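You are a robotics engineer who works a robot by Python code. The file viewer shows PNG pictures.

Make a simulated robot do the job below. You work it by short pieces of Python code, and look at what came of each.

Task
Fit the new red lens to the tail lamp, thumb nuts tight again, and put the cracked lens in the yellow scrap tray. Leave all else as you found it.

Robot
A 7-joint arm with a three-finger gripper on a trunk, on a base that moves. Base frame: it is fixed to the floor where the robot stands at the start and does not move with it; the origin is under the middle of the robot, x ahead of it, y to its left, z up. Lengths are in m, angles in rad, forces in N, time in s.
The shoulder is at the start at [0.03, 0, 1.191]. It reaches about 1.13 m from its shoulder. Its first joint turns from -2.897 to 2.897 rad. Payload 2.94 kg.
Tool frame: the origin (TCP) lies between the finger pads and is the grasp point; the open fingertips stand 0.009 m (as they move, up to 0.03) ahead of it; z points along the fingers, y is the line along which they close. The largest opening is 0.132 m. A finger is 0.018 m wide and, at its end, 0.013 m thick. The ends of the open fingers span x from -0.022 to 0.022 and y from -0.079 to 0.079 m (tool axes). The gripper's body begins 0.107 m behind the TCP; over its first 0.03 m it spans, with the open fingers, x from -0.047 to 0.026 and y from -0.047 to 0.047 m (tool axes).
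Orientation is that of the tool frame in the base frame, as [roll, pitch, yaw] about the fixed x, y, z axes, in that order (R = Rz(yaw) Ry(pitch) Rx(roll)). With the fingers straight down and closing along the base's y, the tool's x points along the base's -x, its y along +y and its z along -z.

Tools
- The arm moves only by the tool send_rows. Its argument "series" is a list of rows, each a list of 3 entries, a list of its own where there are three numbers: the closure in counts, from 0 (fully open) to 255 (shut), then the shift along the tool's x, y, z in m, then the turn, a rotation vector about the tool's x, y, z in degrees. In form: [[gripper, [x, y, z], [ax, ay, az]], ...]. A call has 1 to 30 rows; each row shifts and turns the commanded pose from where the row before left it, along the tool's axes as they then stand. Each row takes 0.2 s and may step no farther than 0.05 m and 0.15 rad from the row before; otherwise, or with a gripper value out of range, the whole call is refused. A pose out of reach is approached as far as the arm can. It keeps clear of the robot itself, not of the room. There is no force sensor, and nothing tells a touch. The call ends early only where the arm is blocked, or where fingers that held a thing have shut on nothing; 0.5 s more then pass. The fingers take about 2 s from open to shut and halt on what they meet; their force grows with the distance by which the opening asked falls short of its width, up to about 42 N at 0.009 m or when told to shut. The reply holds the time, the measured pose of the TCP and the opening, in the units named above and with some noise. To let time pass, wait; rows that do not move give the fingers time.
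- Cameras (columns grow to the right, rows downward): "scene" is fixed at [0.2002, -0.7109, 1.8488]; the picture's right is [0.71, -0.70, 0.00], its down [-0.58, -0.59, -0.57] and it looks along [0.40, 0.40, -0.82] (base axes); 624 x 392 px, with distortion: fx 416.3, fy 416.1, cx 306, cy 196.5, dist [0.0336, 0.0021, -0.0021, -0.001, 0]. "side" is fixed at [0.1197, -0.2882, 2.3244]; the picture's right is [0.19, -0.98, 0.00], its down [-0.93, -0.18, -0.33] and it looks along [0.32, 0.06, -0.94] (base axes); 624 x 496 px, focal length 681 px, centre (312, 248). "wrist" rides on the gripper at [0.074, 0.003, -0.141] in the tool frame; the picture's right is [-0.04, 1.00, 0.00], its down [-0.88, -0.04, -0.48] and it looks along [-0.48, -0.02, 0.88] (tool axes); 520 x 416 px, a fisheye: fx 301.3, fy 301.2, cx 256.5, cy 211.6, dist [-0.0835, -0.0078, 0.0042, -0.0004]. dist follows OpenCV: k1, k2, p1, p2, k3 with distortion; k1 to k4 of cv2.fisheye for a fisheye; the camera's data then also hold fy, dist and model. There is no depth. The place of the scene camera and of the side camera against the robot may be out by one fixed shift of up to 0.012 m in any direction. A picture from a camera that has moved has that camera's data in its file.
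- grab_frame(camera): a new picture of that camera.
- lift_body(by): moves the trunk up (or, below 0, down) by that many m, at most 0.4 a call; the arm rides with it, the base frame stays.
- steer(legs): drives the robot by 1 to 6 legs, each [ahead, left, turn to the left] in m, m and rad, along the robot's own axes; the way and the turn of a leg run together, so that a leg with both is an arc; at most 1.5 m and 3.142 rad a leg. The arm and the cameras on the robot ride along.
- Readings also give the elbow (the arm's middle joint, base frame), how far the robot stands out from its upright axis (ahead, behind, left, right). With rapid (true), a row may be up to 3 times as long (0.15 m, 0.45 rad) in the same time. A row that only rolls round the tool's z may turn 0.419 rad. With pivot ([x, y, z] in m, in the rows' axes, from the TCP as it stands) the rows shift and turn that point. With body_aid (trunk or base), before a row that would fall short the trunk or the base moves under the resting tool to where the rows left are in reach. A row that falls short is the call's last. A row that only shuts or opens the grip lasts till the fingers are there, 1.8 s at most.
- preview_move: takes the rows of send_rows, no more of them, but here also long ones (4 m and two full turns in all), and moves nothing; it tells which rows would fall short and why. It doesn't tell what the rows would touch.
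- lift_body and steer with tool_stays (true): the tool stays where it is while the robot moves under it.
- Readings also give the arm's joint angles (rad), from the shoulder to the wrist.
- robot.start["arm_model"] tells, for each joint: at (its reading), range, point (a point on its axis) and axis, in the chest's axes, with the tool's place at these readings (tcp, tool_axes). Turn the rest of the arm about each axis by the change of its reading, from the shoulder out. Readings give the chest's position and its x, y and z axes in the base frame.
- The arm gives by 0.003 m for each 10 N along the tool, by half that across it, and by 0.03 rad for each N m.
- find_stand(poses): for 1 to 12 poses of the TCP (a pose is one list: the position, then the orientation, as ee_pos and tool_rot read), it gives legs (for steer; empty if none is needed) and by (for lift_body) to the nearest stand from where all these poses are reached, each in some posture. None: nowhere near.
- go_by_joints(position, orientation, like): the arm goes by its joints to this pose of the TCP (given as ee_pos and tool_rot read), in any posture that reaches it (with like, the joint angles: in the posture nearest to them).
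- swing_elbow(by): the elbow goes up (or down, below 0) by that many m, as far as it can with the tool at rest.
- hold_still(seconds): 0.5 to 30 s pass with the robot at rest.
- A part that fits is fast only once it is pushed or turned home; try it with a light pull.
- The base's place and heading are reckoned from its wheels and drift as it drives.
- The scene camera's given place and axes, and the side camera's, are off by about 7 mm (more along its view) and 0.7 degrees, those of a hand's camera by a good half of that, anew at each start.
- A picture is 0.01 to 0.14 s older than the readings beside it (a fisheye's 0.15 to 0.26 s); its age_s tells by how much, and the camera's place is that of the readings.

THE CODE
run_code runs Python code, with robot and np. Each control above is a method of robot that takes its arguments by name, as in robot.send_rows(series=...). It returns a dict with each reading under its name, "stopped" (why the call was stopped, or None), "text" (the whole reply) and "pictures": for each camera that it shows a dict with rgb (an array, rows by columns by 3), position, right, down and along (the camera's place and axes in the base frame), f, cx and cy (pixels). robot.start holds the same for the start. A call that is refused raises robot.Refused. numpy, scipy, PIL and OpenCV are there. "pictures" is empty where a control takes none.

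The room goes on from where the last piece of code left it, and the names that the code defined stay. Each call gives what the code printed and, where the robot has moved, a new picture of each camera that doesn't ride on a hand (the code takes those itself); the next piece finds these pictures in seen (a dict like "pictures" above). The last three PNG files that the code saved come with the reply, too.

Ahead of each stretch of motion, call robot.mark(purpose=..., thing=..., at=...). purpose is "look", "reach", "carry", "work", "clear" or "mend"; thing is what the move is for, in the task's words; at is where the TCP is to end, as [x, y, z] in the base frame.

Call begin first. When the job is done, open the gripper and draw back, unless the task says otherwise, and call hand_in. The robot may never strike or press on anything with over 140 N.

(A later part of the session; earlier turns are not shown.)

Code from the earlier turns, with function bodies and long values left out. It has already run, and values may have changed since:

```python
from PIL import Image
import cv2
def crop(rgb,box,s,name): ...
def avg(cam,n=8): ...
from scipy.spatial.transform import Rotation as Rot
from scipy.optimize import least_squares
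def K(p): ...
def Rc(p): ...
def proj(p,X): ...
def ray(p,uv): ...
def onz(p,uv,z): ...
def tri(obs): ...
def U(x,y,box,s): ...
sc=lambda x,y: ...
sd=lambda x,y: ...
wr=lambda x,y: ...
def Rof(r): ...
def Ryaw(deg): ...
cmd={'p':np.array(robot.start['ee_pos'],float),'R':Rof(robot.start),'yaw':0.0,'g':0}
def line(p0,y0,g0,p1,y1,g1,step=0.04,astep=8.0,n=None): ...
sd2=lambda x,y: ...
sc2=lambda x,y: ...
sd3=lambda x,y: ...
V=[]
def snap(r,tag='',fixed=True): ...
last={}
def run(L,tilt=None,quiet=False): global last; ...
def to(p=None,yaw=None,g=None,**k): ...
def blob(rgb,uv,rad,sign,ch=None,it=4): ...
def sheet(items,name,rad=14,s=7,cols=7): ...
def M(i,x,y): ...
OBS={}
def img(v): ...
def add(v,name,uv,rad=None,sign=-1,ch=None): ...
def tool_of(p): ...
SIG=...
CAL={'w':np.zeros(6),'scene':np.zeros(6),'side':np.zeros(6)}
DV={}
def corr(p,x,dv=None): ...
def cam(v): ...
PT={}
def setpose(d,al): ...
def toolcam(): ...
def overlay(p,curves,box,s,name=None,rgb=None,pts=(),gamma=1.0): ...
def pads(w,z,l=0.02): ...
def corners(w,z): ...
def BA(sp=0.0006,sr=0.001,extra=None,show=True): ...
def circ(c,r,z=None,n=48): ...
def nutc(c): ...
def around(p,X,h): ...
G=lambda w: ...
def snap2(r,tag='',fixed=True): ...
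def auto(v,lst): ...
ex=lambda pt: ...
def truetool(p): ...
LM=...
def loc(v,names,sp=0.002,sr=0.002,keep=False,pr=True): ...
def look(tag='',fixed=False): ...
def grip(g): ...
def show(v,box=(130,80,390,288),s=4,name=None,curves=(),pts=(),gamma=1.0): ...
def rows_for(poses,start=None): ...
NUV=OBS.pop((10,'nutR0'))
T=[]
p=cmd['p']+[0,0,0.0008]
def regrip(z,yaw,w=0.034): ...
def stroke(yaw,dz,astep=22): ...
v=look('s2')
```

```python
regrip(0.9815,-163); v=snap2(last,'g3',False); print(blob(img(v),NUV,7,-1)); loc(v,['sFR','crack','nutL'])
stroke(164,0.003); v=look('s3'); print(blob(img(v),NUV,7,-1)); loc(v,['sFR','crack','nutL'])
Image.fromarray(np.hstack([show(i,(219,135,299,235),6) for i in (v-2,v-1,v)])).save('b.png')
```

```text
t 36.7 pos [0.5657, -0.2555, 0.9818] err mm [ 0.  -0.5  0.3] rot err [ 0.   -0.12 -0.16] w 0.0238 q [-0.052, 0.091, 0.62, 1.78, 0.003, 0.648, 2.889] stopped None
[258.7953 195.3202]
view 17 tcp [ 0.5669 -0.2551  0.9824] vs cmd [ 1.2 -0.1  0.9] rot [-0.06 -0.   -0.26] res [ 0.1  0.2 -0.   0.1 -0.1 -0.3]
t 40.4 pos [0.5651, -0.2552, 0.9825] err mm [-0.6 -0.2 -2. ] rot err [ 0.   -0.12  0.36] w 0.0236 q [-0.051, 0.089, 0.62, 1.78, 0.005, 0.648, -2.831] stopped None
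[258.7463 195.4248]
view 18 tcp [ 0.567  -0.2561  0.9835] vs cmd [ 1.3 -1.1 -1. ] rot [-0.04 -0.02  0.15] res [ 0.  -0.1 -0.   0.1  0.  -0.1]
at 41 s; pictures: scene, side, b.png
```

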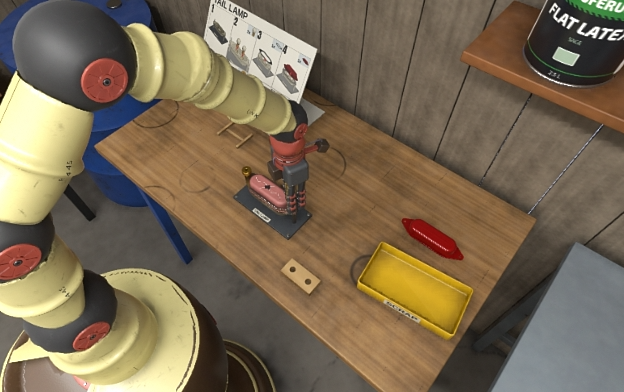

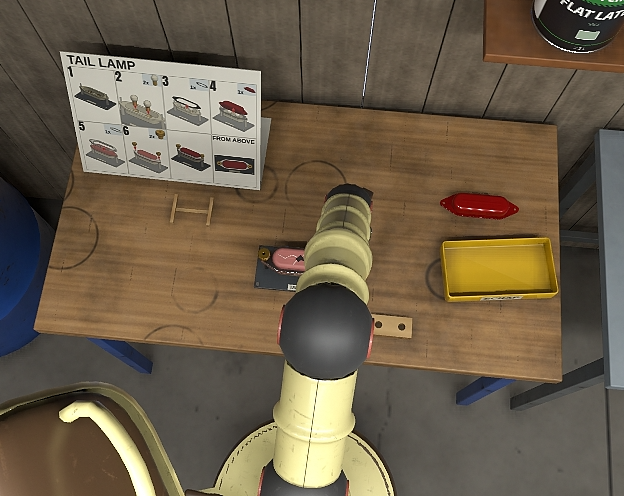

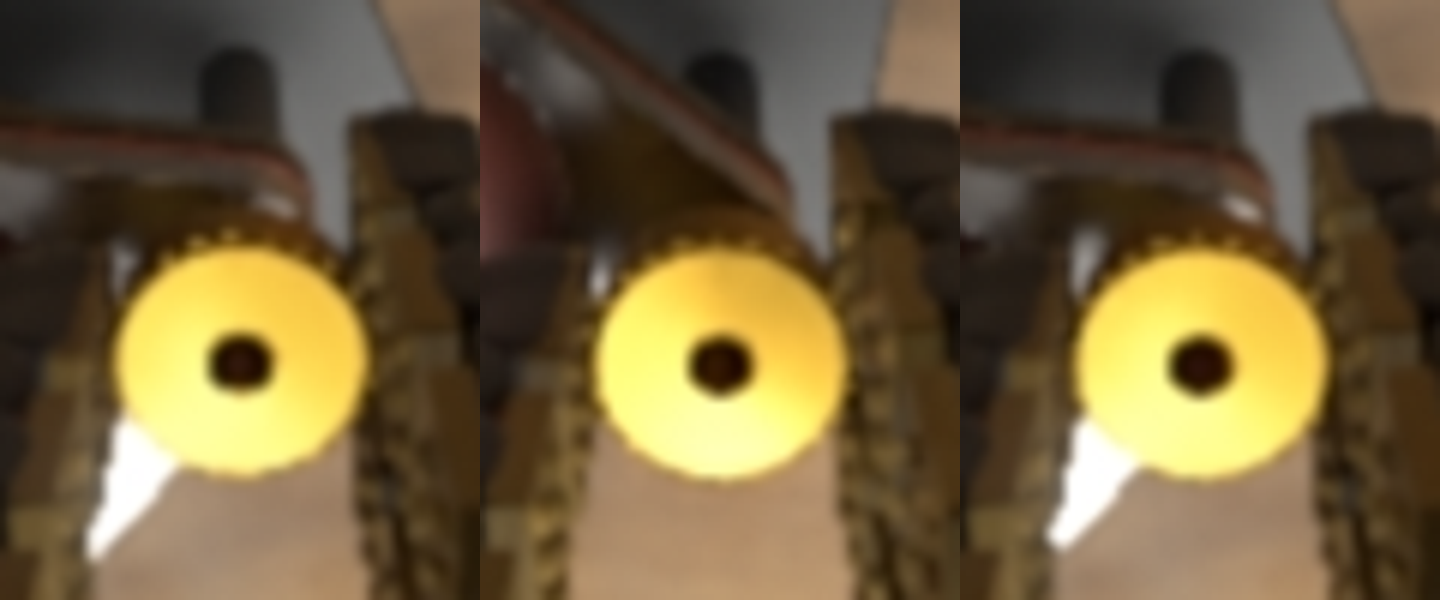

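```python
def regrip(z,yaw,w=0.034,xy=None):
    g=G(w); p=cmd['p'].copy(); p[2]=z; y=cmd['yaw']; s=np.sign(yaw-y)
    if xy is not None: p[:2]=xy
    L=[(cmd['p'].copy(),y,g),(p,y+8*s,g)]+line(p,y+8*s,g,p,yaw,g,astep=23.5)+[(p,yaw,255)]
    return run(L)
regrip(0.9827,-163,xy=[0.5652,-0.2551]); v=snap2(last,'g4',False); print(blob(img(v),NUV,7,-1)); loc(v,['sFR','crack','nutL'])
stroke(164,0.003); v=look('s4'); print(blob(img(v),NUV,7,-1)); loc(v,['sFR','crack','nutL'])
Image.fromarray(np.hstack([show(i,(219,135,299,235),6) for i in (v-2,v-1,v)])).save('b.png')
```

```text
t 46.0 pos [0.566, -0.2535, 0.9834] err mm [0.8 1.6 0.7] rot err [ 0.25  0.08 -0.16] w 0.0239 q [-0.051, 0.091, 0.618, 1.778, 0.01, 0.649, 2.882] stopped None
[258.7195 195.0775]
view 19 tcp [ 0.567  -0.2549  0.9838] vs cmd [1.8 0.2 1.1] rot [ 0.08  0.   -0.24] res [-0.   0.2  0.1  0.1 -0.2 -0.3]
t 49.7 pos [0.565, -0.2549, 0.9845] err mm [-0.2  0.2 -1.2] rot err [ 0.   -0.12  0.24] w 0.0239 q [-0.052, 0.084, 0.62, 1.782, 0.002, 0.648, -2.824] stopped None
[258.7403 195.0641]
view 20 tcp [ 0.5673 -0.2562  0.985 ] vs cmd [ 2.1 -1.1 -0.7] rot [-0.05 -0.07 -0.01] res [ 0.1 -0.  -0.1  0.1  0.  -0.2]
at 50 s; pictures: scene, side, b.png
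```

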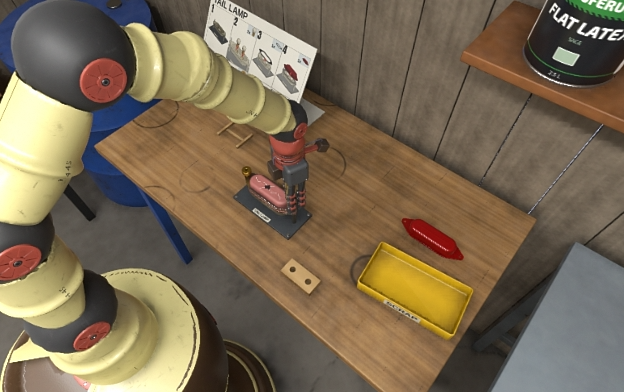

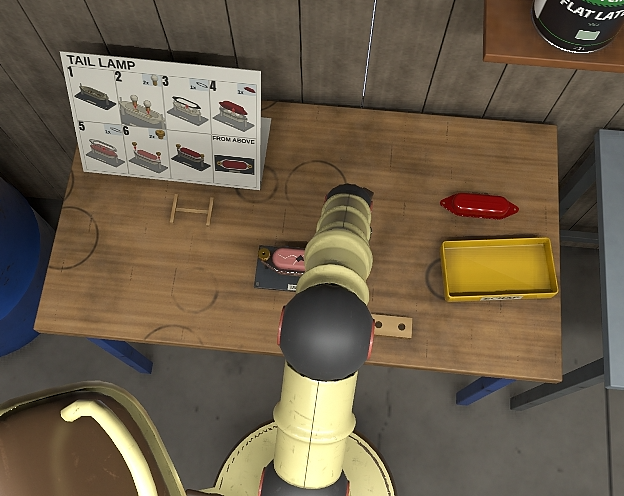

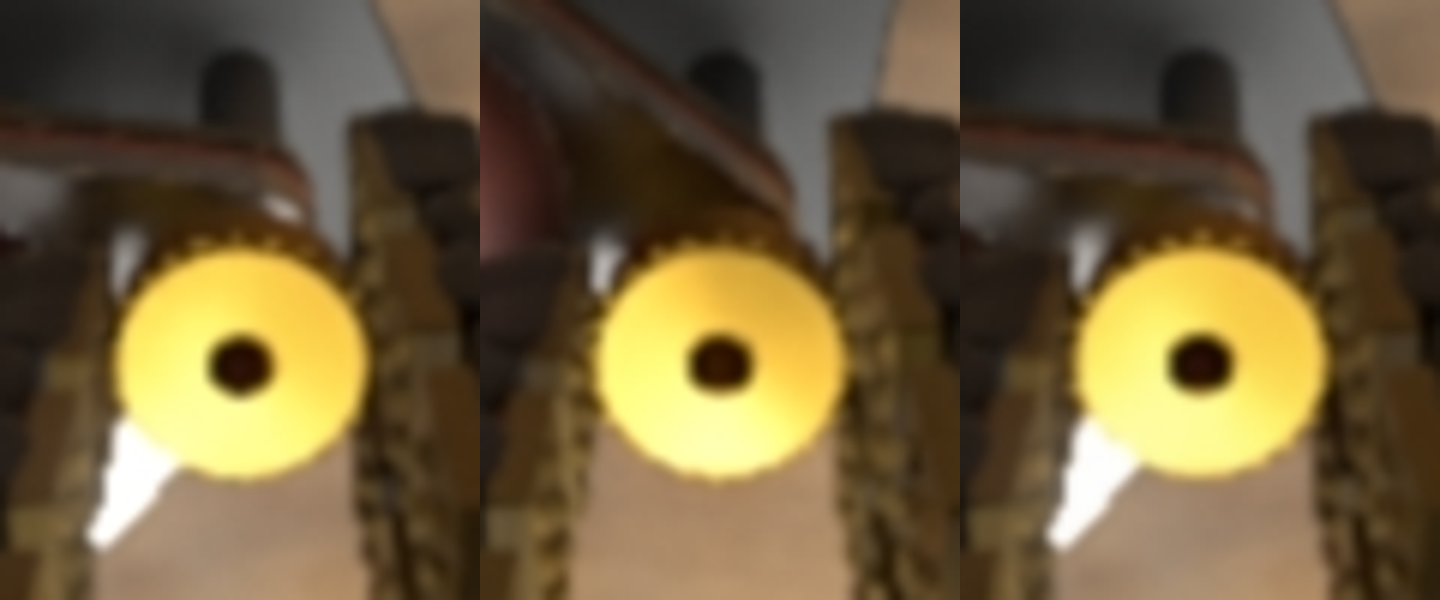

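```python
def nutz(v,n='nutR',uv=None):
    p=cam(v); d=ray(p,blob(img(v),NUV if uv is None else uv,7,-1)); s=(PT[n][:2]-p['position'][:2])@d[:2]/(d[:2]@d[:2]); return p['position']+s*d
for i in (10,14,15,16,17,18,19,20): print(i,nutz(i))
run(to(cmd['p']+[0,0,0.003],n=2)); v=look('pull'); print(blob(img(v),NUV,7,-1)); loc(v,['sFR','crack','nutL']); print(nutz(v))
```

```text
10 [ 0.5654 -0.2559  0.9583]
14 [ 0.5653 -0.2559  0.9591]
15 [ 0.5654 -0.256   0.9586]
16 [ 0.5653 -0.2559  0.9602]
17 [ 0.5654 -0.256   0.9593]
18 [ 0.5653 -0.256   0.9606]
19 [ 0.5653 -0.2557  0.96  ]
20 [ 0.5653 -0.256   0.9609]
t 50.8 pos [0.5651, -0.2549, 0.9845] err mm [-0.1  0.2 -4.2] rot err [-0.06 -0.1   0.13] w 0.0239 q [-0.052, 0.082, 0.62, 1.784, 0.002, 0.648, -2.822] stopped None
[258.7262 195.0835]
view 21 tcp [ 0.5674 -0.2563  0.9852] vs cmd [ 2.2 -1.2 -3.5] rot [-0.09 -0.04 -0.06] res [ 0.1  0.1 -0.1  0.  -0.  -0.2]
[ 0.5653 -0.256   0.961 ]
at 51 s; pictures: scene, side
```

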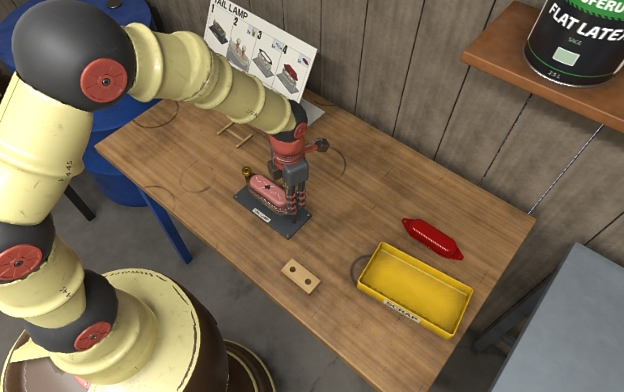

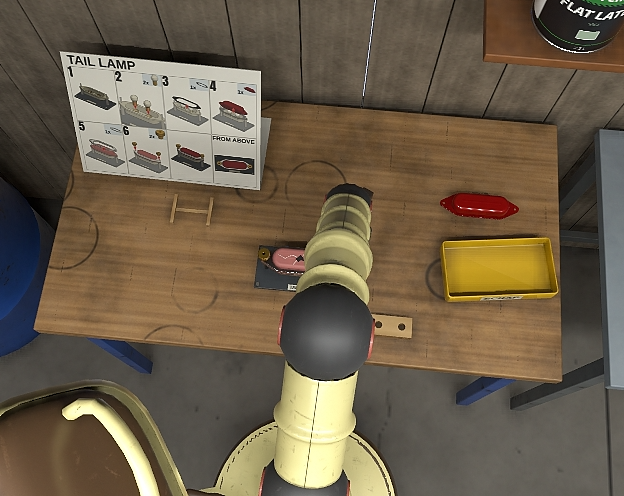

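```python
for i,ns in [(10,['sFR','crack','nutL','nutR','holeR']),(11,['sNR','crack','holeL','holeR']),(12,['sNR','crack','holeL','holeR']),(13,['sNR','sFR','holeL','crack']),(14,['sFR','sFL','crack','holeL','holeR'])]:
    loc(i,ns,keep=True)
sheet([(img(v),uv,'%s %s'%(v,n)) for (v,n),uv in OBS.items() if not isinstance(v,str) and v>=5],'a.png',rad=18,s=5,cols=8)
for k in OBS:
    if k[1]=='crack': SIG[k]=max(SIG.get(k,0),0.6)
SIG[(11,'sNR')]=0.5
BA(extra=ex,sp=0.0008,sr=0.0015)
for i in (14,16,18,20,21):
    loc(i,['sFR','sFL','crack','holeL','holeR']); print(nutz(i))
for i in (10,15,17,19):
    loc(i,['sFR','crack','nutL','holeR']); print(nutz(i))
```

```text
view 10 tcp [ 0.5665 -0.2553  0.9812] vs cmd [ 0.8 -0.3  1.2] rot [-0.03 -0.    0.16] res [-0.1  0.6 -0.1 -0.  -0.1 -0.5 -0.1  0.4  0.9 -1. ]
view 11 tcp [ 0.5653 -0.2551  0.9807] vs cmd [-0.4 -0.1  0.2] rot [ 0.03  0.22 -0.37] res [ 0.1 -1.   0.2  0.3 -0.3  0.2 -0.2  0.1]
view 12 tcp [ 0.5648 -0.2564  0.9816] vs cmd [-0.9 -1.4  0.6] rot [ 0.01  0.11 -0.11] res [ 0.6 -0.5 -0.3  0.4 -0.1  0.  -0.1 -0.1]
view 13 tcp [ 0.5662 -0.2562  0.9817] vs cmd [ 0.5 -1.2 -0. ] rot [-0.06 -0.1   0.03] res [ 0.2 -0.7 -1.9  1.2  0.5  0.3  0.  -0.5]
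view 14 tcp [ 0.5661 -0.2552  0.9804] vs cmd [ 0.4 -0.2 -2.1] rot [-0.24 -0.03 -0.32] res [ 0.1 -0.3  3.2 -6.4 -0.4  1.3  0.   0.2 -0.3 -0.1]
cost 127.5741357195543 n 147 w [ 0.0001 -0.0011  0.0039 -0.0064  0.0058 -0.0012] [0.0004 0.0005 0.0007 0.0021 0.0021 0.0018] fingers [0.1321 0.0089 0.0602 0.0282] [0.0004 0.0005 0.0004 0.0008]
crack [ 0.5568 -0.1685  0.949 ] [0.5 0.5 1. ]
holeL [ 0.4645 -0.3582  0.8771] [0.5 0.4 1.2]
holeR [ 0.469  -0.4078  0.8773] [0.5 0.5 1.2]
lensL [ 0.781  -0.4623  0.8625] [1.9 1.6 3. ]
lensR [ 0.7961 -0.6257  0.8625] [2.9 2.2 3. ]
nutL [ 0.5496 -0.0923  0.9593] [0.6 0.8 1.1]
nutR [ 0.5653 -0.2558  0.959 ] [0.4 0.4 1.1]
sFL [ 0.5901 -0.0711  0.8683] [0.7 1.1 1.4]
sFR [ 0.6085 -0.2671  0.8669] [0.4 0.4 1.3]
sNL [ 0.507  -0.0804  0.8679] [0.7 1.  1.3]
sNR [ 0.5249 -0.274   0.8679] [0.4 0.4 1.2]
tabNR [ 0.4244 -0.7605  0.8558] [1.3 1.9 2.6]
{(1, 'tabNR'): array([ 0.4, -0.8]), (4, 'lensL'): array([-0.8,  0.6]), (10, 'holeR'): array([ 1.1, -0.9]), (13, 'sFR'): array([-1.5,  0.7]), (13, 'crack'): array([ 0.6, -1. ]), (14, 'sFL'): array([ 2.1, -5.2]), (14, 'crack'): array([-0.8,  2. ]), 'F0': array([-0.6, -0.3,  0.2,  0.6, -0.4, -0.3, -0.4,  1. ,  0.2, -0.7, -0.1, -0.3]), 'F1': array([ 0.5, -1.2,  0.6,  0.3,  0.1, -0.3, -0.2,  1. ,  0.1,  0.2,  0.2,  0.1])}
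{0: array([ 0.1, -0.1,  0. ,  0.1,  0.3, -0.3]), 1: array([ 0.9,  0.5, -0.2, -0.6, -0.9, -1.1]), 2: array([-1.7, -0.9, -0.1,  1.6,  0.8,  0.9]), 3: array([-0.1, -0.1,  0.2,  1.1, -2. ,  1.9]), 4: array([ 0.4,  0.5, -0.2, -1.3,  2. , -0. ]), 5: array([-0.5, -0.8,  0.9,  0.8, -0.1,  2. ]), 10: array([ 1. , -0.1,  0.8, -0.7, -1. ,  0.8]), 11: array([-0.5,  0.6,  0.3, -0.2,  1.7, -1.1]), 12: array([-0.1,  0.2, -0.4, -0.3, -0. , -0.7]), 13: array([ 0.3,  0. ,  0.3, -0. ,  0.7,  0.8]), 14: array([-0.1,  0.2, -2.3, -0.9, -0.9, -7.6])}
view 14 tcp [ 0.5657 -0.2549  0.9803] vs cmd [-0.   0.1 -2.2] rot [-0.22 -0.03 -0.3 ] res [ 0.2 -0.2  2.4 -8.8 -0.5  1.5 -0.   0.  -0.3 -0. ]
[ 0.5655 -0.2553  0.9596]
view 16 tcp [ 0.5656 -0.2549  0.981 ] vs cmd [-0.1  0.1 -2.7] rot [-0.24 -0.01 -0.18] res [ 0.2 -0.1  2.8 -8.5 -0.6  1.1 -0.   0.  -0.2 -0.1]
[ 0.5655 -0.2554  0.9608]
view 18 tcp [ 0.5661 -0.2551  0.9816] vs cmd [ 0.4 -0.1 -2.9] rot [-0.24 -0.08 -0.02] res [ 0.1 -0.2  2.4 -7.8 -0.4  1.5  0.  -0.1 -0.2  0.1]
[ 0.5655 -0.2554  0.9608]
view 20 tcp [ 0.5663 -0.2551  0.9831] vs cmd [ 1.1 -0.  -2.6] rot [-0.24 -0.15 -0.24] res [ 0.2 -0.2  1.  -4.7 -0.4  1.5 -0.  -0.  -0.3  0. ]
[ 0.5655 -0.2554  0.9614]
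view 21 tcp [ 0.5663 -0.2551  0.9832] vs cmd [ 1.1 -0.  -5.5] rot [-0.29 -0.13 -0.32] res [ 0.2 -0.2  0.9 -3.9 -0.4  1.4 -0.  -0.  -0.3  0. ]
[ 0.5655 -0.2554  0.9616]
view 10 tcp [ 0.5667 -0.2553  0.9816] vs cmd [ 1.  -0.3  1.6] rot [0.04 0.05 0.29] res [-0.1  1.1 -0.2  0.  -0.  -0.2  0.8 -0.7]
[ 0.5654 -0.256   0.9577]
view 15 tcp [ 0.5664 -0.2551  0.9819] vs cmd [ 0.7 -0.1  1.2] rot [-0.04  0.05 -0.12] res [ 0.1  0.6 -0.1 -0.  -0.1 -0.2  0.1 -0.2]
[ 0.5654 -0.2559  0.9589]
view 17 tcp [ 0.5663 -0.2549  0.9825] vs cmd [0.6 0.1 1. ] rot [-0.03 -0.02 -0.34] res [ 0.3 -0.   0.  -0.2 -0.1  0.1 -0.4  0.2]
[ 0.5653 -0.2556  0.9605]
view 19 tcp [ 0.567  -0.2548  0.9841] vs cmd [1.8 0.3 1.4] rot [ 0.15 -0.04 -0.06] res [ 0.1  0.8 -0.1  0.1 -0.3 -0.2  0.2 -0.6]
[ 0.5653 -0.2557  0.96  ]
at 51 s; pictures: a.png
```

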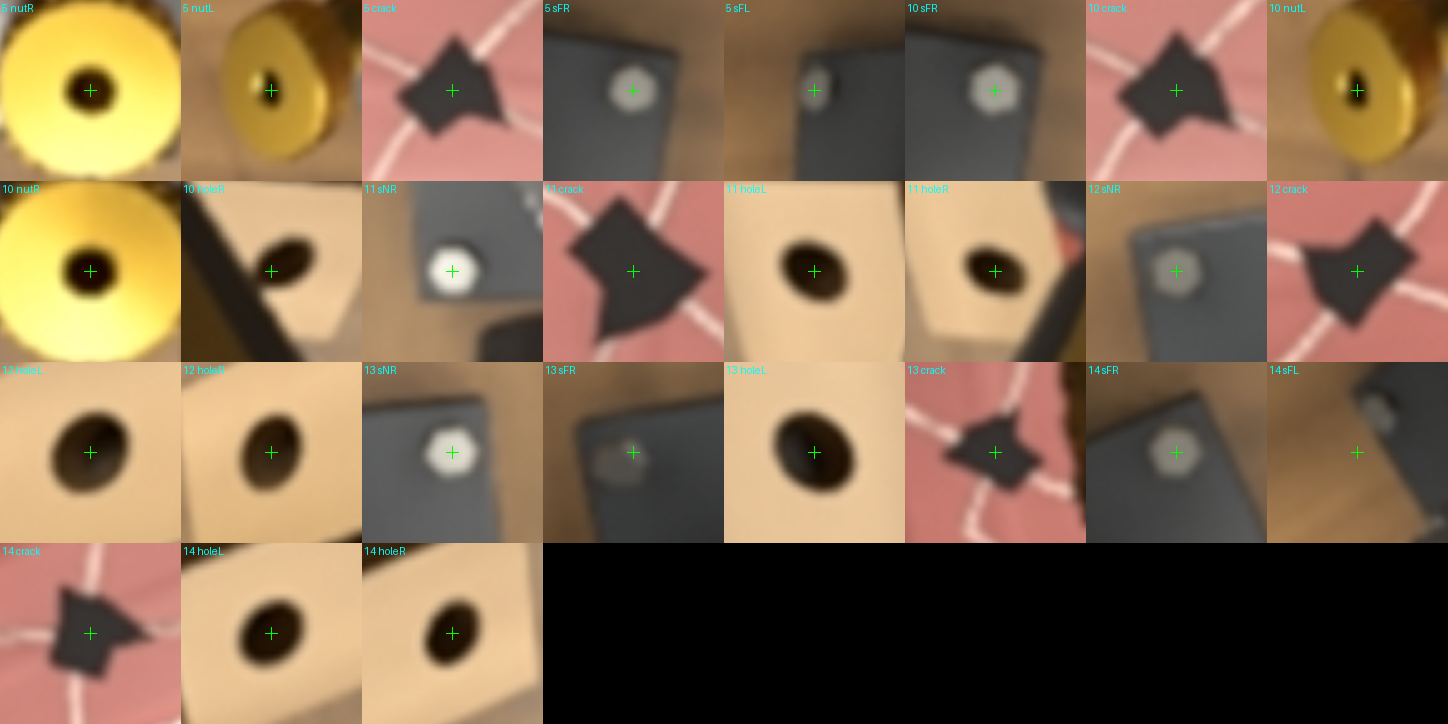

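```python
del OBS[(10,'holeR')]; OBS[(13,'sFR')]+=[-2.4,2.0]; OBS[(14,'sFL')]+=[4.2,-8.2]; SIG[(13,'sFR')]=0.7; SIG[(14,'sFL')]=0.7
BA(extra=ex,sp=0.0008,sr=0.0015,show=False)
def ortho(p,c,z,hx,hy,res,ang=0.0,rgb=None):
    # picture: up=+x, right=-y (turned by ang)
    a=np.arange(hx,-hx-1e-9,-res); b=np.arange(hy,-hy-1e-9,-res); A,B=np.meshgrid(a,b,indexing='ij'); ca,sa=np.cos(ang),np.sin(ang)
    X=np.c_[c[0]+(ca*A-sa*B).ravel(),c[1]+(sa*A+ca*B).ravel(),np.full(A.size,z)]
    uv=proj(p,X); uv[((X-p['position'])@p['along'])<0.01]=-10; uv=uv.reshape(A.shape+(2,)).astype(np.float32)
    return cv2.remap(p['rgb'] if rgb is None else rgb,uv[...,0],uv[...,1],cv2.INTER_CUBIC)
def hp(im,s=5):
    g=np.log(im.astype(np.float32).mean(2)+8); return cv2.GaussianBlur(g,(0,0),1.0)-cv2.GaussianBlur(g,(0,0),s)
T=[np.clip(128+hp(ortho(cam(i),[0.62,-0.25],0.859,0.25,0.3,0.001))*2000,0,255).astype(np.uint8) for i in (10,11,12,13,14,4)]
Image.fromarray(np.vstack([np.hstack(T[:3]),np.hstack(T[3:])])).save('a.png')
```

```text
cost 41.659033741242474 n 145 w [ 0.0002 -0.0016  0.0036 -0.0032  0.0067 -0.0013] [0.0004 0.0005 0.0007 0.0021 0.002  0.0018] fingers [0.1322 0.0089 0.0603 0.0281] [0.0004 0.0005 0.0004 0.0008]
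at 51 s; pictures: a.png
```

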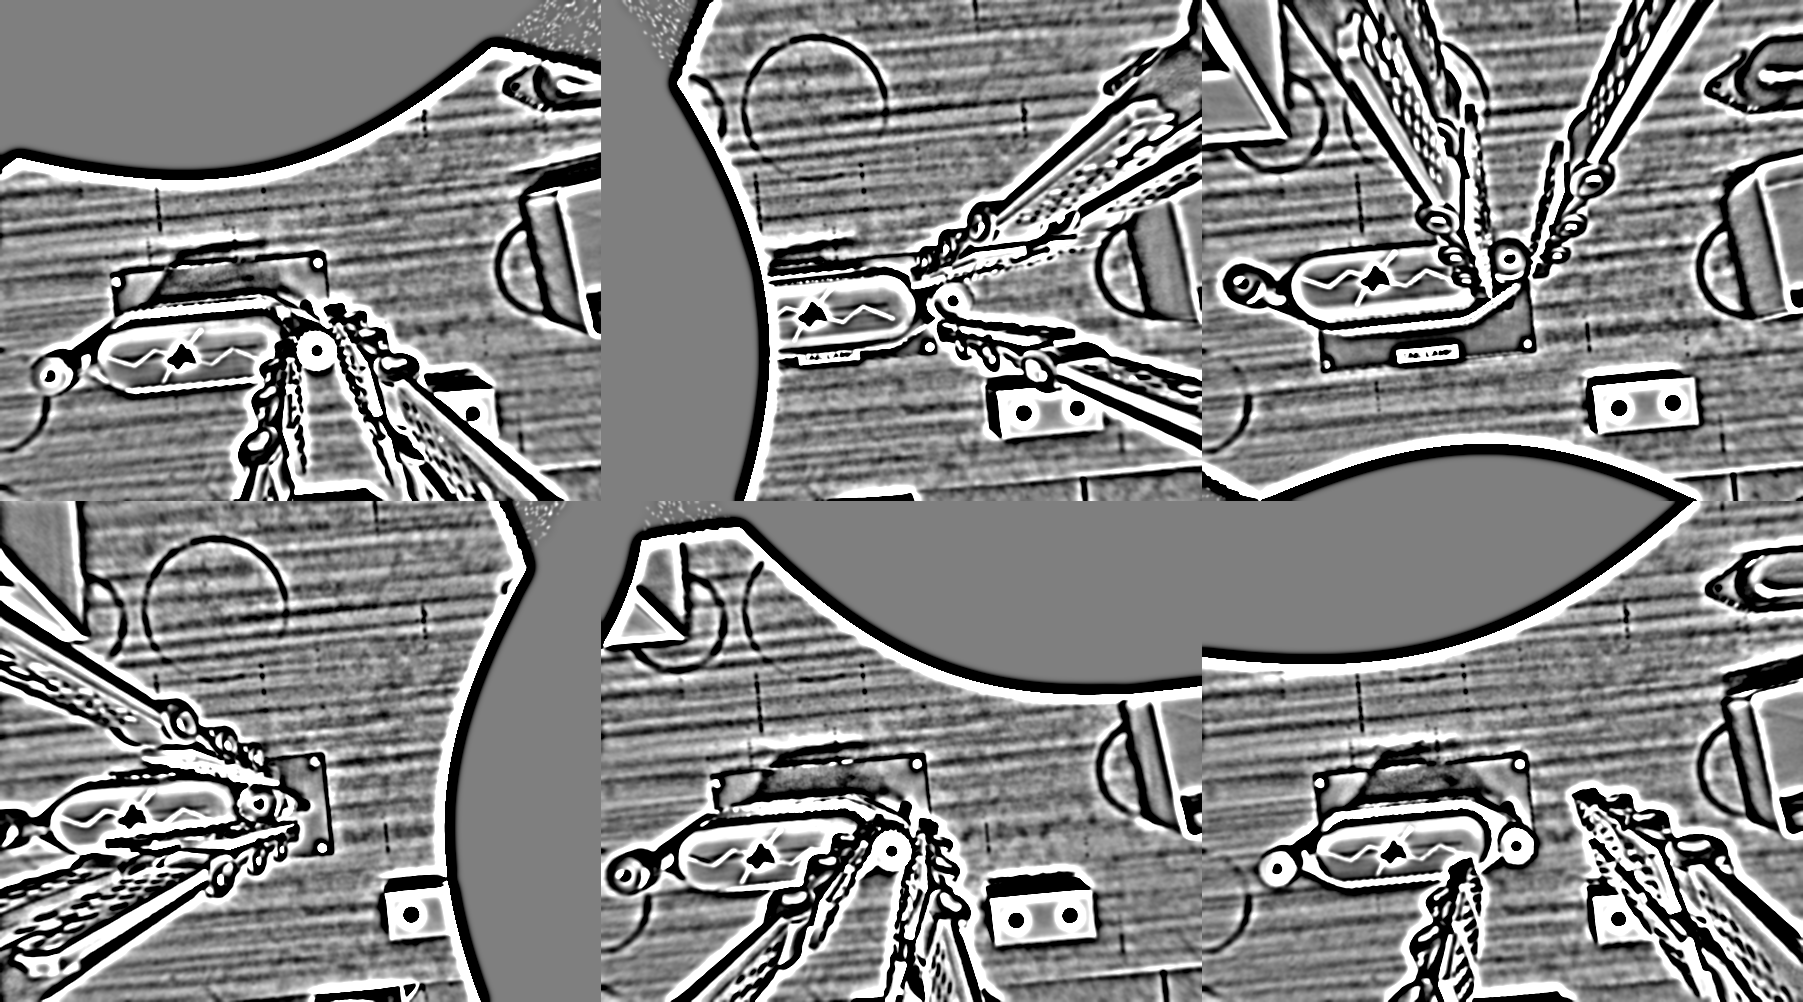

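```python
ZT=0.8590; RES=0.0007
TP={}
def mkpatch(name,v,xy,z=None,h=0.018):
    z=ZT if z is None else z
    n=int(round(h/RES)); m=8; t=hp(ortho(cam(v),xy,z,(n+m)*RES,(n+m)*RES,RES))[m:-m,m:-m]
    TP[name]=(t,n); PT[name]=np.array([xy[0],xy[1],z]); OBS[(v,name)]=proj(cam(v),PT[name])[0]
def match(p,name,sr=7):
    t,n=TP[name]; X=PT[name]; u=proj(p,X)[0]
    if not(12<u[0]<508 and 12<u[1]<365) or (X-p['position'])@p['along']<0.05: return None
    m=8; a=hp(ortho(p,X,X[2],(n+sr+m)*RES,(n+sr+m)*RES,RES))[m:-m,m:-m]
    c=cv2.matchTemplate(a,t,cv2.TM_CCOEFF_NORMED); i,j=np.unravel_index(c.argmax(),c.shape)
    if c[i,j]<0.72 or i in(0,c.shape[0]-1) or j in(0,c.shape[1]-1): return None
    g=np.array([c[i+1,j]-c[i-1,j],c[i,j+1]-c[i,j-1]])/2; hxy=(c[i+1,j+1]+c[i-1,j-1]-c[i+1,j-1]-c[i-1,j+1])/4
    H=np.array([[c[i+1,j]+c[i-1,j]-2*c[i,j],hxy],[hxy,c[i,j+1]+c[i,j-1]-2*c[i,j]]])
    if np.linalg.eigvalsh(-H)[0]<0.012: return None
    d=np.array([i,j])-sr-np.linalg.solve(H,g)
    return proj(p,X-[d[0]*RES,d[1]*RES,0])[0]
for nm,v_,xy in [('tA',14,(0.66,-0.108)),('tB',13,(0.69,-0.212)),('tC',13,(0.75,-0.374)),('tD',13,(0.534,-0.336)),('tE',11,(0.763,-0.236)),('tF',11,(0.77,-0.092)),('tG',13,(0.83,-0.19)),('tH',14,(0.44,0.01)),('tI',12,(0.472,-0.127)),('tJ',2,(0.435,-0.471)),('tK',12,(0.605,-0.440)),('tL',14,(0.705,-0.05))]:
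    mkpatch(nm,v_,xy)
lab=onz(cam(12),wr(691,1020-832),0.8655); mkpatch('pLab',12,lab[:2]+[0.002,0],0.8655,0.009)
for i in (0,1,2,3,4,5,10,11,12,13,14):
    got=[]
    for nm in TP:
        if (i,nm) in OBS: continue
        u=match(cam(i),nm)
        if u is not None: OBS[(i,nm)]=u; got.append(nm)
    print(i,got)
def ex(pt):
    tz=np.array([pt[n][2] for n in pt if n[0]=='t']); 
    return np.r_[np.array([pt['nutL'][2]-pt['nutR'][2],pt['holeL'][2]-pt['holeR'][2],pt['sNR'][2]-pt['sFR'][2],pt['sNR'][2]-pt['sNL'][2],pt['sNR'][2]-pt['sFL'][2],pt['lensL'][2]-pt['lensR'][2]])/0.0003,(tz-tz.mean())/0.0003]
BA(extra=ex,sp=0.0008,sr=0.0015)
```

```text
0 ['tC']
1 ['tB', 'tC', 'tD', 'tE', 'tJ']
2 ['tC', 'tD']
3 ['tC', 'tD', 'tH', 'tI', 'tJ']
4 ['tA', 'tB', 'tC', 'tH']
5 ['tA', 'tH']
10 ['tA', 'tH', 'tK']
11 ['tB', 'tC']
12 ['tA', 'tD', 'tH', 'tJ', 'tL']
13 ['tE', 'tF']
14 ['tB', 'tD', 'tF', 'tJ']
cost 49.009555705100055 n 216 w [ 0.0004 -0.0017  0.0036 -0.0028  0.0076 -0.0014] [0.0003 0.0004 0.0007 0.0011 0.0012 0.0017] fingers [0.1322 0.0089 0.0603 0.0281] [0.0004 0.0005 0.0004 0.0008]
crack [ 0.5568 -0.1685  0.9494] [0.4 0.5 1. ]
holeL [ 0.4645 -0.3583  0.8778] [0.4 0.4 1. ]
holeR [ 0.4692 -0.4081  0.8779] [0.5 0.5 1. ]
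lensL [ 0.781  -0.4618  0.8629] [1.8 1.6 2.8]
lensR [ 0.7967 -0.6253  0.8629] [2.8 2.2 2.9]
nutL [ 0.5499 -0.092   0.9593] [0.6 0.7 1. ]
nutR [ 0.5655 -0.2555  0.9592] [0.4 0.3 1. ]
sFL [ 0.5904 -0.0724  0.8691] [0.6 0.9 1.1]
sFR [ 0.6086 -0.2666  0.8691] [0.4 0.4 1.1]
sNL [ 0.5064 -0.0807  0.8692] [0.7 0.9 1.1]
sNR [ 0.5248 -0.2743  0.8692] [0.4 0.4 1.1]
tA [ 0.6601 -0.1073  0.858 ] [0.6 0.7 1.1]
tB [ 0.6906 -0.2114  0.858 ] [0.6 0.5 1.1]
tC [ 0.7509 -0.3745  0.8581] [0.7 0.6 1.1]
tD [ 0.5338 -0.3359  0.858 ] [0.4 0.4 1.1]
tE [ 0.7638 -0.2368  0.858 ] [0.8 0.6 1.1]
tF [ 0.771  -0.0923  0.858 ] [0.9 0.9 1.1]
tH [0.4389 0.0115 0.858 ] [0.9 1.1 1.1]
tI [ 0.4722 -0.1264  0.858 ] [0.6 0.7 1.1]
tJ [ 0.4349 -0.4718  0.858 ] [0.6 0.6 1.1]
tK [ 0.6055 -0.441   0.858 ] [0.5 0.7 1.1]
tL [ 0.7053 -0.049   0.858 ] [0.8 1.  1.1]
tabNR [ 0.4246 -0.7605  0.858 ] [1.2 1.5 1.1]
{(1, 'sFR'): array([1.2, 0.1]), (3, 'tabNR'): array([-0.5,  0.8]), 'F0': array([-0.6, -0.1,  0.3,  0.6, -0.5, -0.1, -0.5,  1.1,  0.1, -0.6, -0.1, -0.3]), 'F1': array([ 0.5, -1.1,  0.6,  0.3,  0.1, -0.2, -0.2,  1. ,  0.1,  0.2,  0.2,  0.1])}
{0: array([ 0. , -0.2, -0.2, -0.5,  0.6,  0. ]), 1: array([ 0.9,  0.9, -0.1, -0.9, -0.6, -2. ]), 2: array([-1.2, -0.7,  0.2,  1.5,  0.2,  2.7]), 3: array([ 0.3,  0.1,  0.7,  0.7, -3.6,  6.2]), 4: array([ 0.5,  0.9, -0.6, -1.6,  0.7, -0.3]), 5: array([-0.7, -0.5,  0.4,  0.6, -0.9,  1.4]), 10: array([ 0.8, -0.1,  0.4, -0. ,  0.5, -1.6]), 11: array([-0.5,  0.3,  0.2, -0. ,  1. , -1.8]), 12: array([-0. ,  0. , -0. , -0.2,  0.2, -0.7]), 13: array([-0.1, -0.4, -0.3, -0.4,  0.1,  0.2]), 14: array([-0. , -0.2, -0.6,  0. ,  0.8, -0.8])}
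at 51 s; pictures: none, as the robot has not moved
```

```python
ZT=0.858
for n_ in ('tG','pLab'): 
    TP.pop(n_); PT.pop(n_); [OBS.pop(k) for k in list(OBS) if k[1]==n_]
def loc(v,names=(),sp=0.002,sr=0.002,keep=False,pr=True):
    DV.pop(v,None)
    for it in range(2):
        p=cam(v); o={}
        for n in names:
            u=proj(p,PT[n])[0]; rad=LM[n][0]*301/np.linalg.norm(PT[n]-p['position'])*0.85
            b=blob(img(v),u,max(rad,3.5),LM[n][1])
            if np.linalg.norm(b-u)<(5 if it==0 else 2): o[n]=b
        for n in TP:
            u=match(p,n,10 if it==0 else 5)
            if u is not None: o[n]=u
        ns=list(o)
        if not ns: print('no landmarks'); return truetool(cam(v))
        f=lambda x:np.r_[x/np.r_[[sp]*3,[sr]*3],((proj(corr(V[v]['wrist'],CAL['w'],x),[PT[n] for n in ns])-[o[n] for n in ns])/0.3).ravel()]
        s=least_squares(f,np.zeros(6),x_scale=0.001,loss='soft_l1',f_scale=1.5); DV[v]=s.x
    if keep:
        for n in ns: OBS[(v,n)]=o[n]
    t,R=truetool(cam(v))
    if pr: print('view',v,'tcp',t,'vs cmd',np.round((t-V[v]['cmd']['p'])*1000,1),'rot',np.round(Rot.from_matrix(R@V[v]['cmd']['R'].T).as_rotvec(degrees=True),2),'n',len(ns),'maxres',np.round(np.abs(s.fun[6:]*0.3).max(),1))
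    return t,R
for i in (10,14,15,16,17,18,19,20,21):
    loc(i,['sFR','crack']+(['holeL','holeR'] if V[i]['cmd']['yaw']>0 else ['nutL'])); print(nutz(i))
regrip(0.9835,-163); v=snap2(last,'g5',False); loc(v,['sFR','crack','nutL']); print(nutz(v))
stroke(164,0.004); v=look('s5'); loc(v,['sFR','crack','holeL','holeR']); print(nutz(v))
Image.fromarray(np.hstack([show(i,(219,135,299,235),6) for i in (v-2,v-1,v)])).save('b.png')
```

```text
view 10 tcp [ 0.5658 -0.255   0.981 ] vs cmd [0.1 0.  1. ] rot [0.01 0.07 0.01] n 5 maxres 0.1
[ 0.5654 -0.2555  0.9592]
view 14 tcp [ 0.5658 -0.2552  0.9816] vs cmd [ 0.1 -0.2 -0.9] rot [ 0.09  0.02 -0.05] n 11 maxres 0.2
[ 0.5655 -0.2555  0.9605]
view 15 tcp [ 0.5659 -0.2548  0.9815] vs cmd [0.2 0.2 0.8] rot [-0.1   0.01 -0.27] n 5 maxres 0.2
[ 0.5655 -0.2555  0.9597]
view 16 tcp [ 0.5659 -0.2552  0.9821] vs cmd [ 0.2 -0.2 -1.6] rot [0.05 0.1  0.08] n 11 maxres 0.2
[ 0.5655 -0.2556  0.9614]
view 17 tcp [ 0.5663 -0.2548  0.9824] vs cmd [0.6 0.2 0.9] rot [-0.05 -0.05 -0.29] n 5 maxres 0.1
[ 0.5655 -0.2555  0.9605]
view 18 tcp [ 0.5662 -0.2554  0.9829] vs cmd [ 0.5 -0.4 -1.6] rot [ 0.04 -0.05  0.26] n 11 maxres 0.2
[ 0.5655 -0.2556  0.9618]
view 19 tcp [ 0.5665 -0.2547  0.9839] vs cmd [1.3 0.4 1.2] rot [ 0.16 -0.04 -0.31] n 5 maxres 0.2
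[ 0.5654 -0.2554  0.9612]
view 20 tcp [ 0.5664 -0.2554  0.9843] vs cmd [ 1.2 -0.3 -1.4] rot [ 0.02 -0.14  0.01] n 11 maxres 0.2
[ 0.5655 -0.2556  0.9624]
view 21 tcp [ 0.5664 -0.2554  0.9844] vs cmd [ 1.2 -0.3 -4.3] rot [-0.03 -0.11 -0.06] n 11 maxres 0.2
[ 0.5655 -0.2555  0.9624]
t 56.7 pos [0.5639, -0.2559, 0.9847] err mm [-1.3 -0.8  1.2] rot err [ 0.04  0.19 -0.04] w 0.0239 q [-0.052, 0.089, 0.618, 1.778, 0.002, 0.656, 2.889] stopped None
view 22 tcp [ 0.5653 -0.2552  0.9846] vs cmd [ 0.1 -0.1  1.1] rot [-0.01  0.05 -0.23] n 5 maxres 0.2
[ 0.5655 -0.2555  0.9618]
t 60.4 pos [0.563, -0.2559, 0.9875] err mm [-2.2 -0.8  0. ] rot err [ 0.05  0.05 -0.1 ] w 0.0239 q [-0.052, 0.079, 0.618, 1.78, 0.003, 0.661, -2.822] stopped None
view 23 tcp [ 0.565  -0.2559  0.9887] vs cmd [-0.2 -0.8  1.2] rot [-0.04  0.04 -0.31] n 11 maxres 0.2
[ 0.5652 -0.2563  0.9667]
at 61 s; pictures: scene, side, b.png
```

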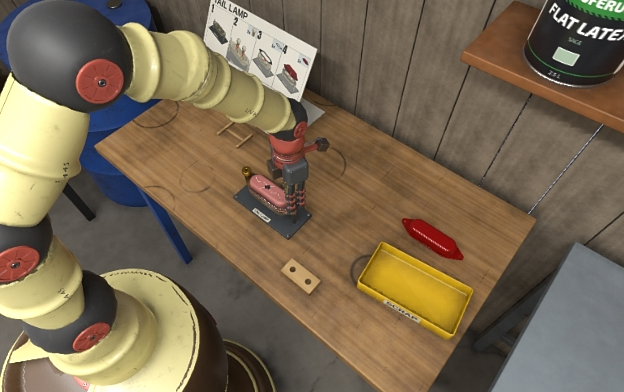

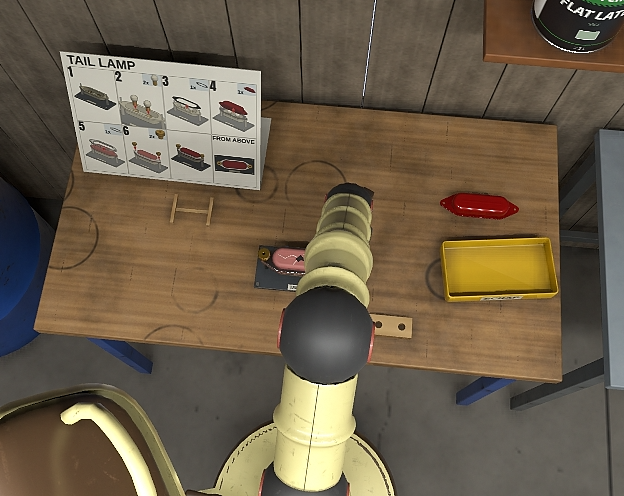

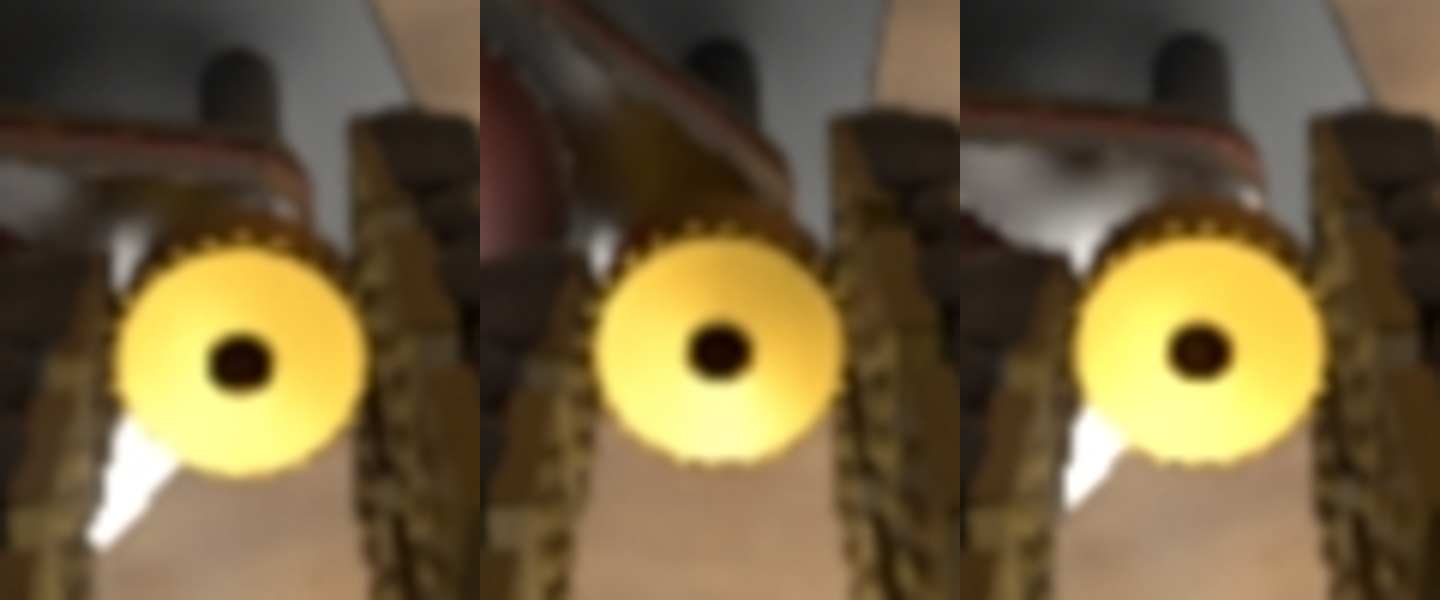

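```python
hR=PT['holeR']; hL=PT['holeL']
robot.mark(purpose='carry',thing='right thumb nut',at=[float(hR[0]),float(hR[1]),0.912])
def path(*wps,step=0.035,astep=8.0):
    L=[]; p,y,g=cmd['p'],cmd['yaw'],cmd['g']
    for w in wps:
        q=np.array(w[0],float); y1=y if len(w)<2 or w[1] is None else w[1]; g1=g if len(w)<3 or w[2] is None else w[2]; st=step if len(w)<4 else w[3]
        L+=line(p,y,g1,q,y1,g1,step=st,astep=astep); p,y,g=q,y1,g1
    return L
run(path((cmd['p']+[0,0,0.012],None,None,0.006),(cmd['p']+[0,0,0.035],None,None,0.012))); v=look('liftR',True); vLR=v; loc(v,['sFR','crack','holeL','holeR'])
a=show(v,(199,115,319,235),6)
b=overlay(corr(V[v]['scene'],CAL['scene']),[],(262,165,322,225),12,gamma=0.7)
run(path(([hR[0],hR[1],0.96],6),)); v=look('overHR',True); loc(v,['holeL'])
c=show(v,(199,115,319,235),6,curves=[circ(hR,0.007)],pts=[hR])
sc_=corr(V[v]['scene'],CAL['scene']); d=overlay(sc_,[],around(sc_,hR+[0,0,0.03],30),12,gamma=0.7)
Image.fromarray(np.vstack([np.hstack([a,b]),np.hstack([c,d])])).save('a.png')
show(v,(0,0,520,416),2,'b.png',pts=list(PT.values()));
```

```text
t 62.1 pos [0.5646, -0.255, 1.0231] err mm [-0.6  0.1  0.6] rot err [-0.02  0.06 -0.16] w 0.0239 q [-0.052, 0.042, 0.581, 1.78, 0.002, 0.737, -2.817] stopped None
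view 24 tcp [ 0.5658 -0.2557  1.0243] vs cmd [ 0.6 -0.6  1.8] rot [-0.    0.02 -0.36] n 11 maxres 0.1
t 67.5 pos [0.4687, -0.4087, 0.9621] err mm [-0.5 -0.6  2.1] rot err [ 0.04 -0.05 -0.18] w 0.0239 q [0.318, -0.037, 0.691, 1.953, 0.005, 0.531, -0.433] stopped None
view 25 tcp [ 0.4674 -0.4071  0.9624] vs cmd [-1.8  1.   2.4] rot [ 0.12  0.   -0.31] n 4 maxres 0.9
at 68 s; pictures: scene, side, a.png, b.png
```

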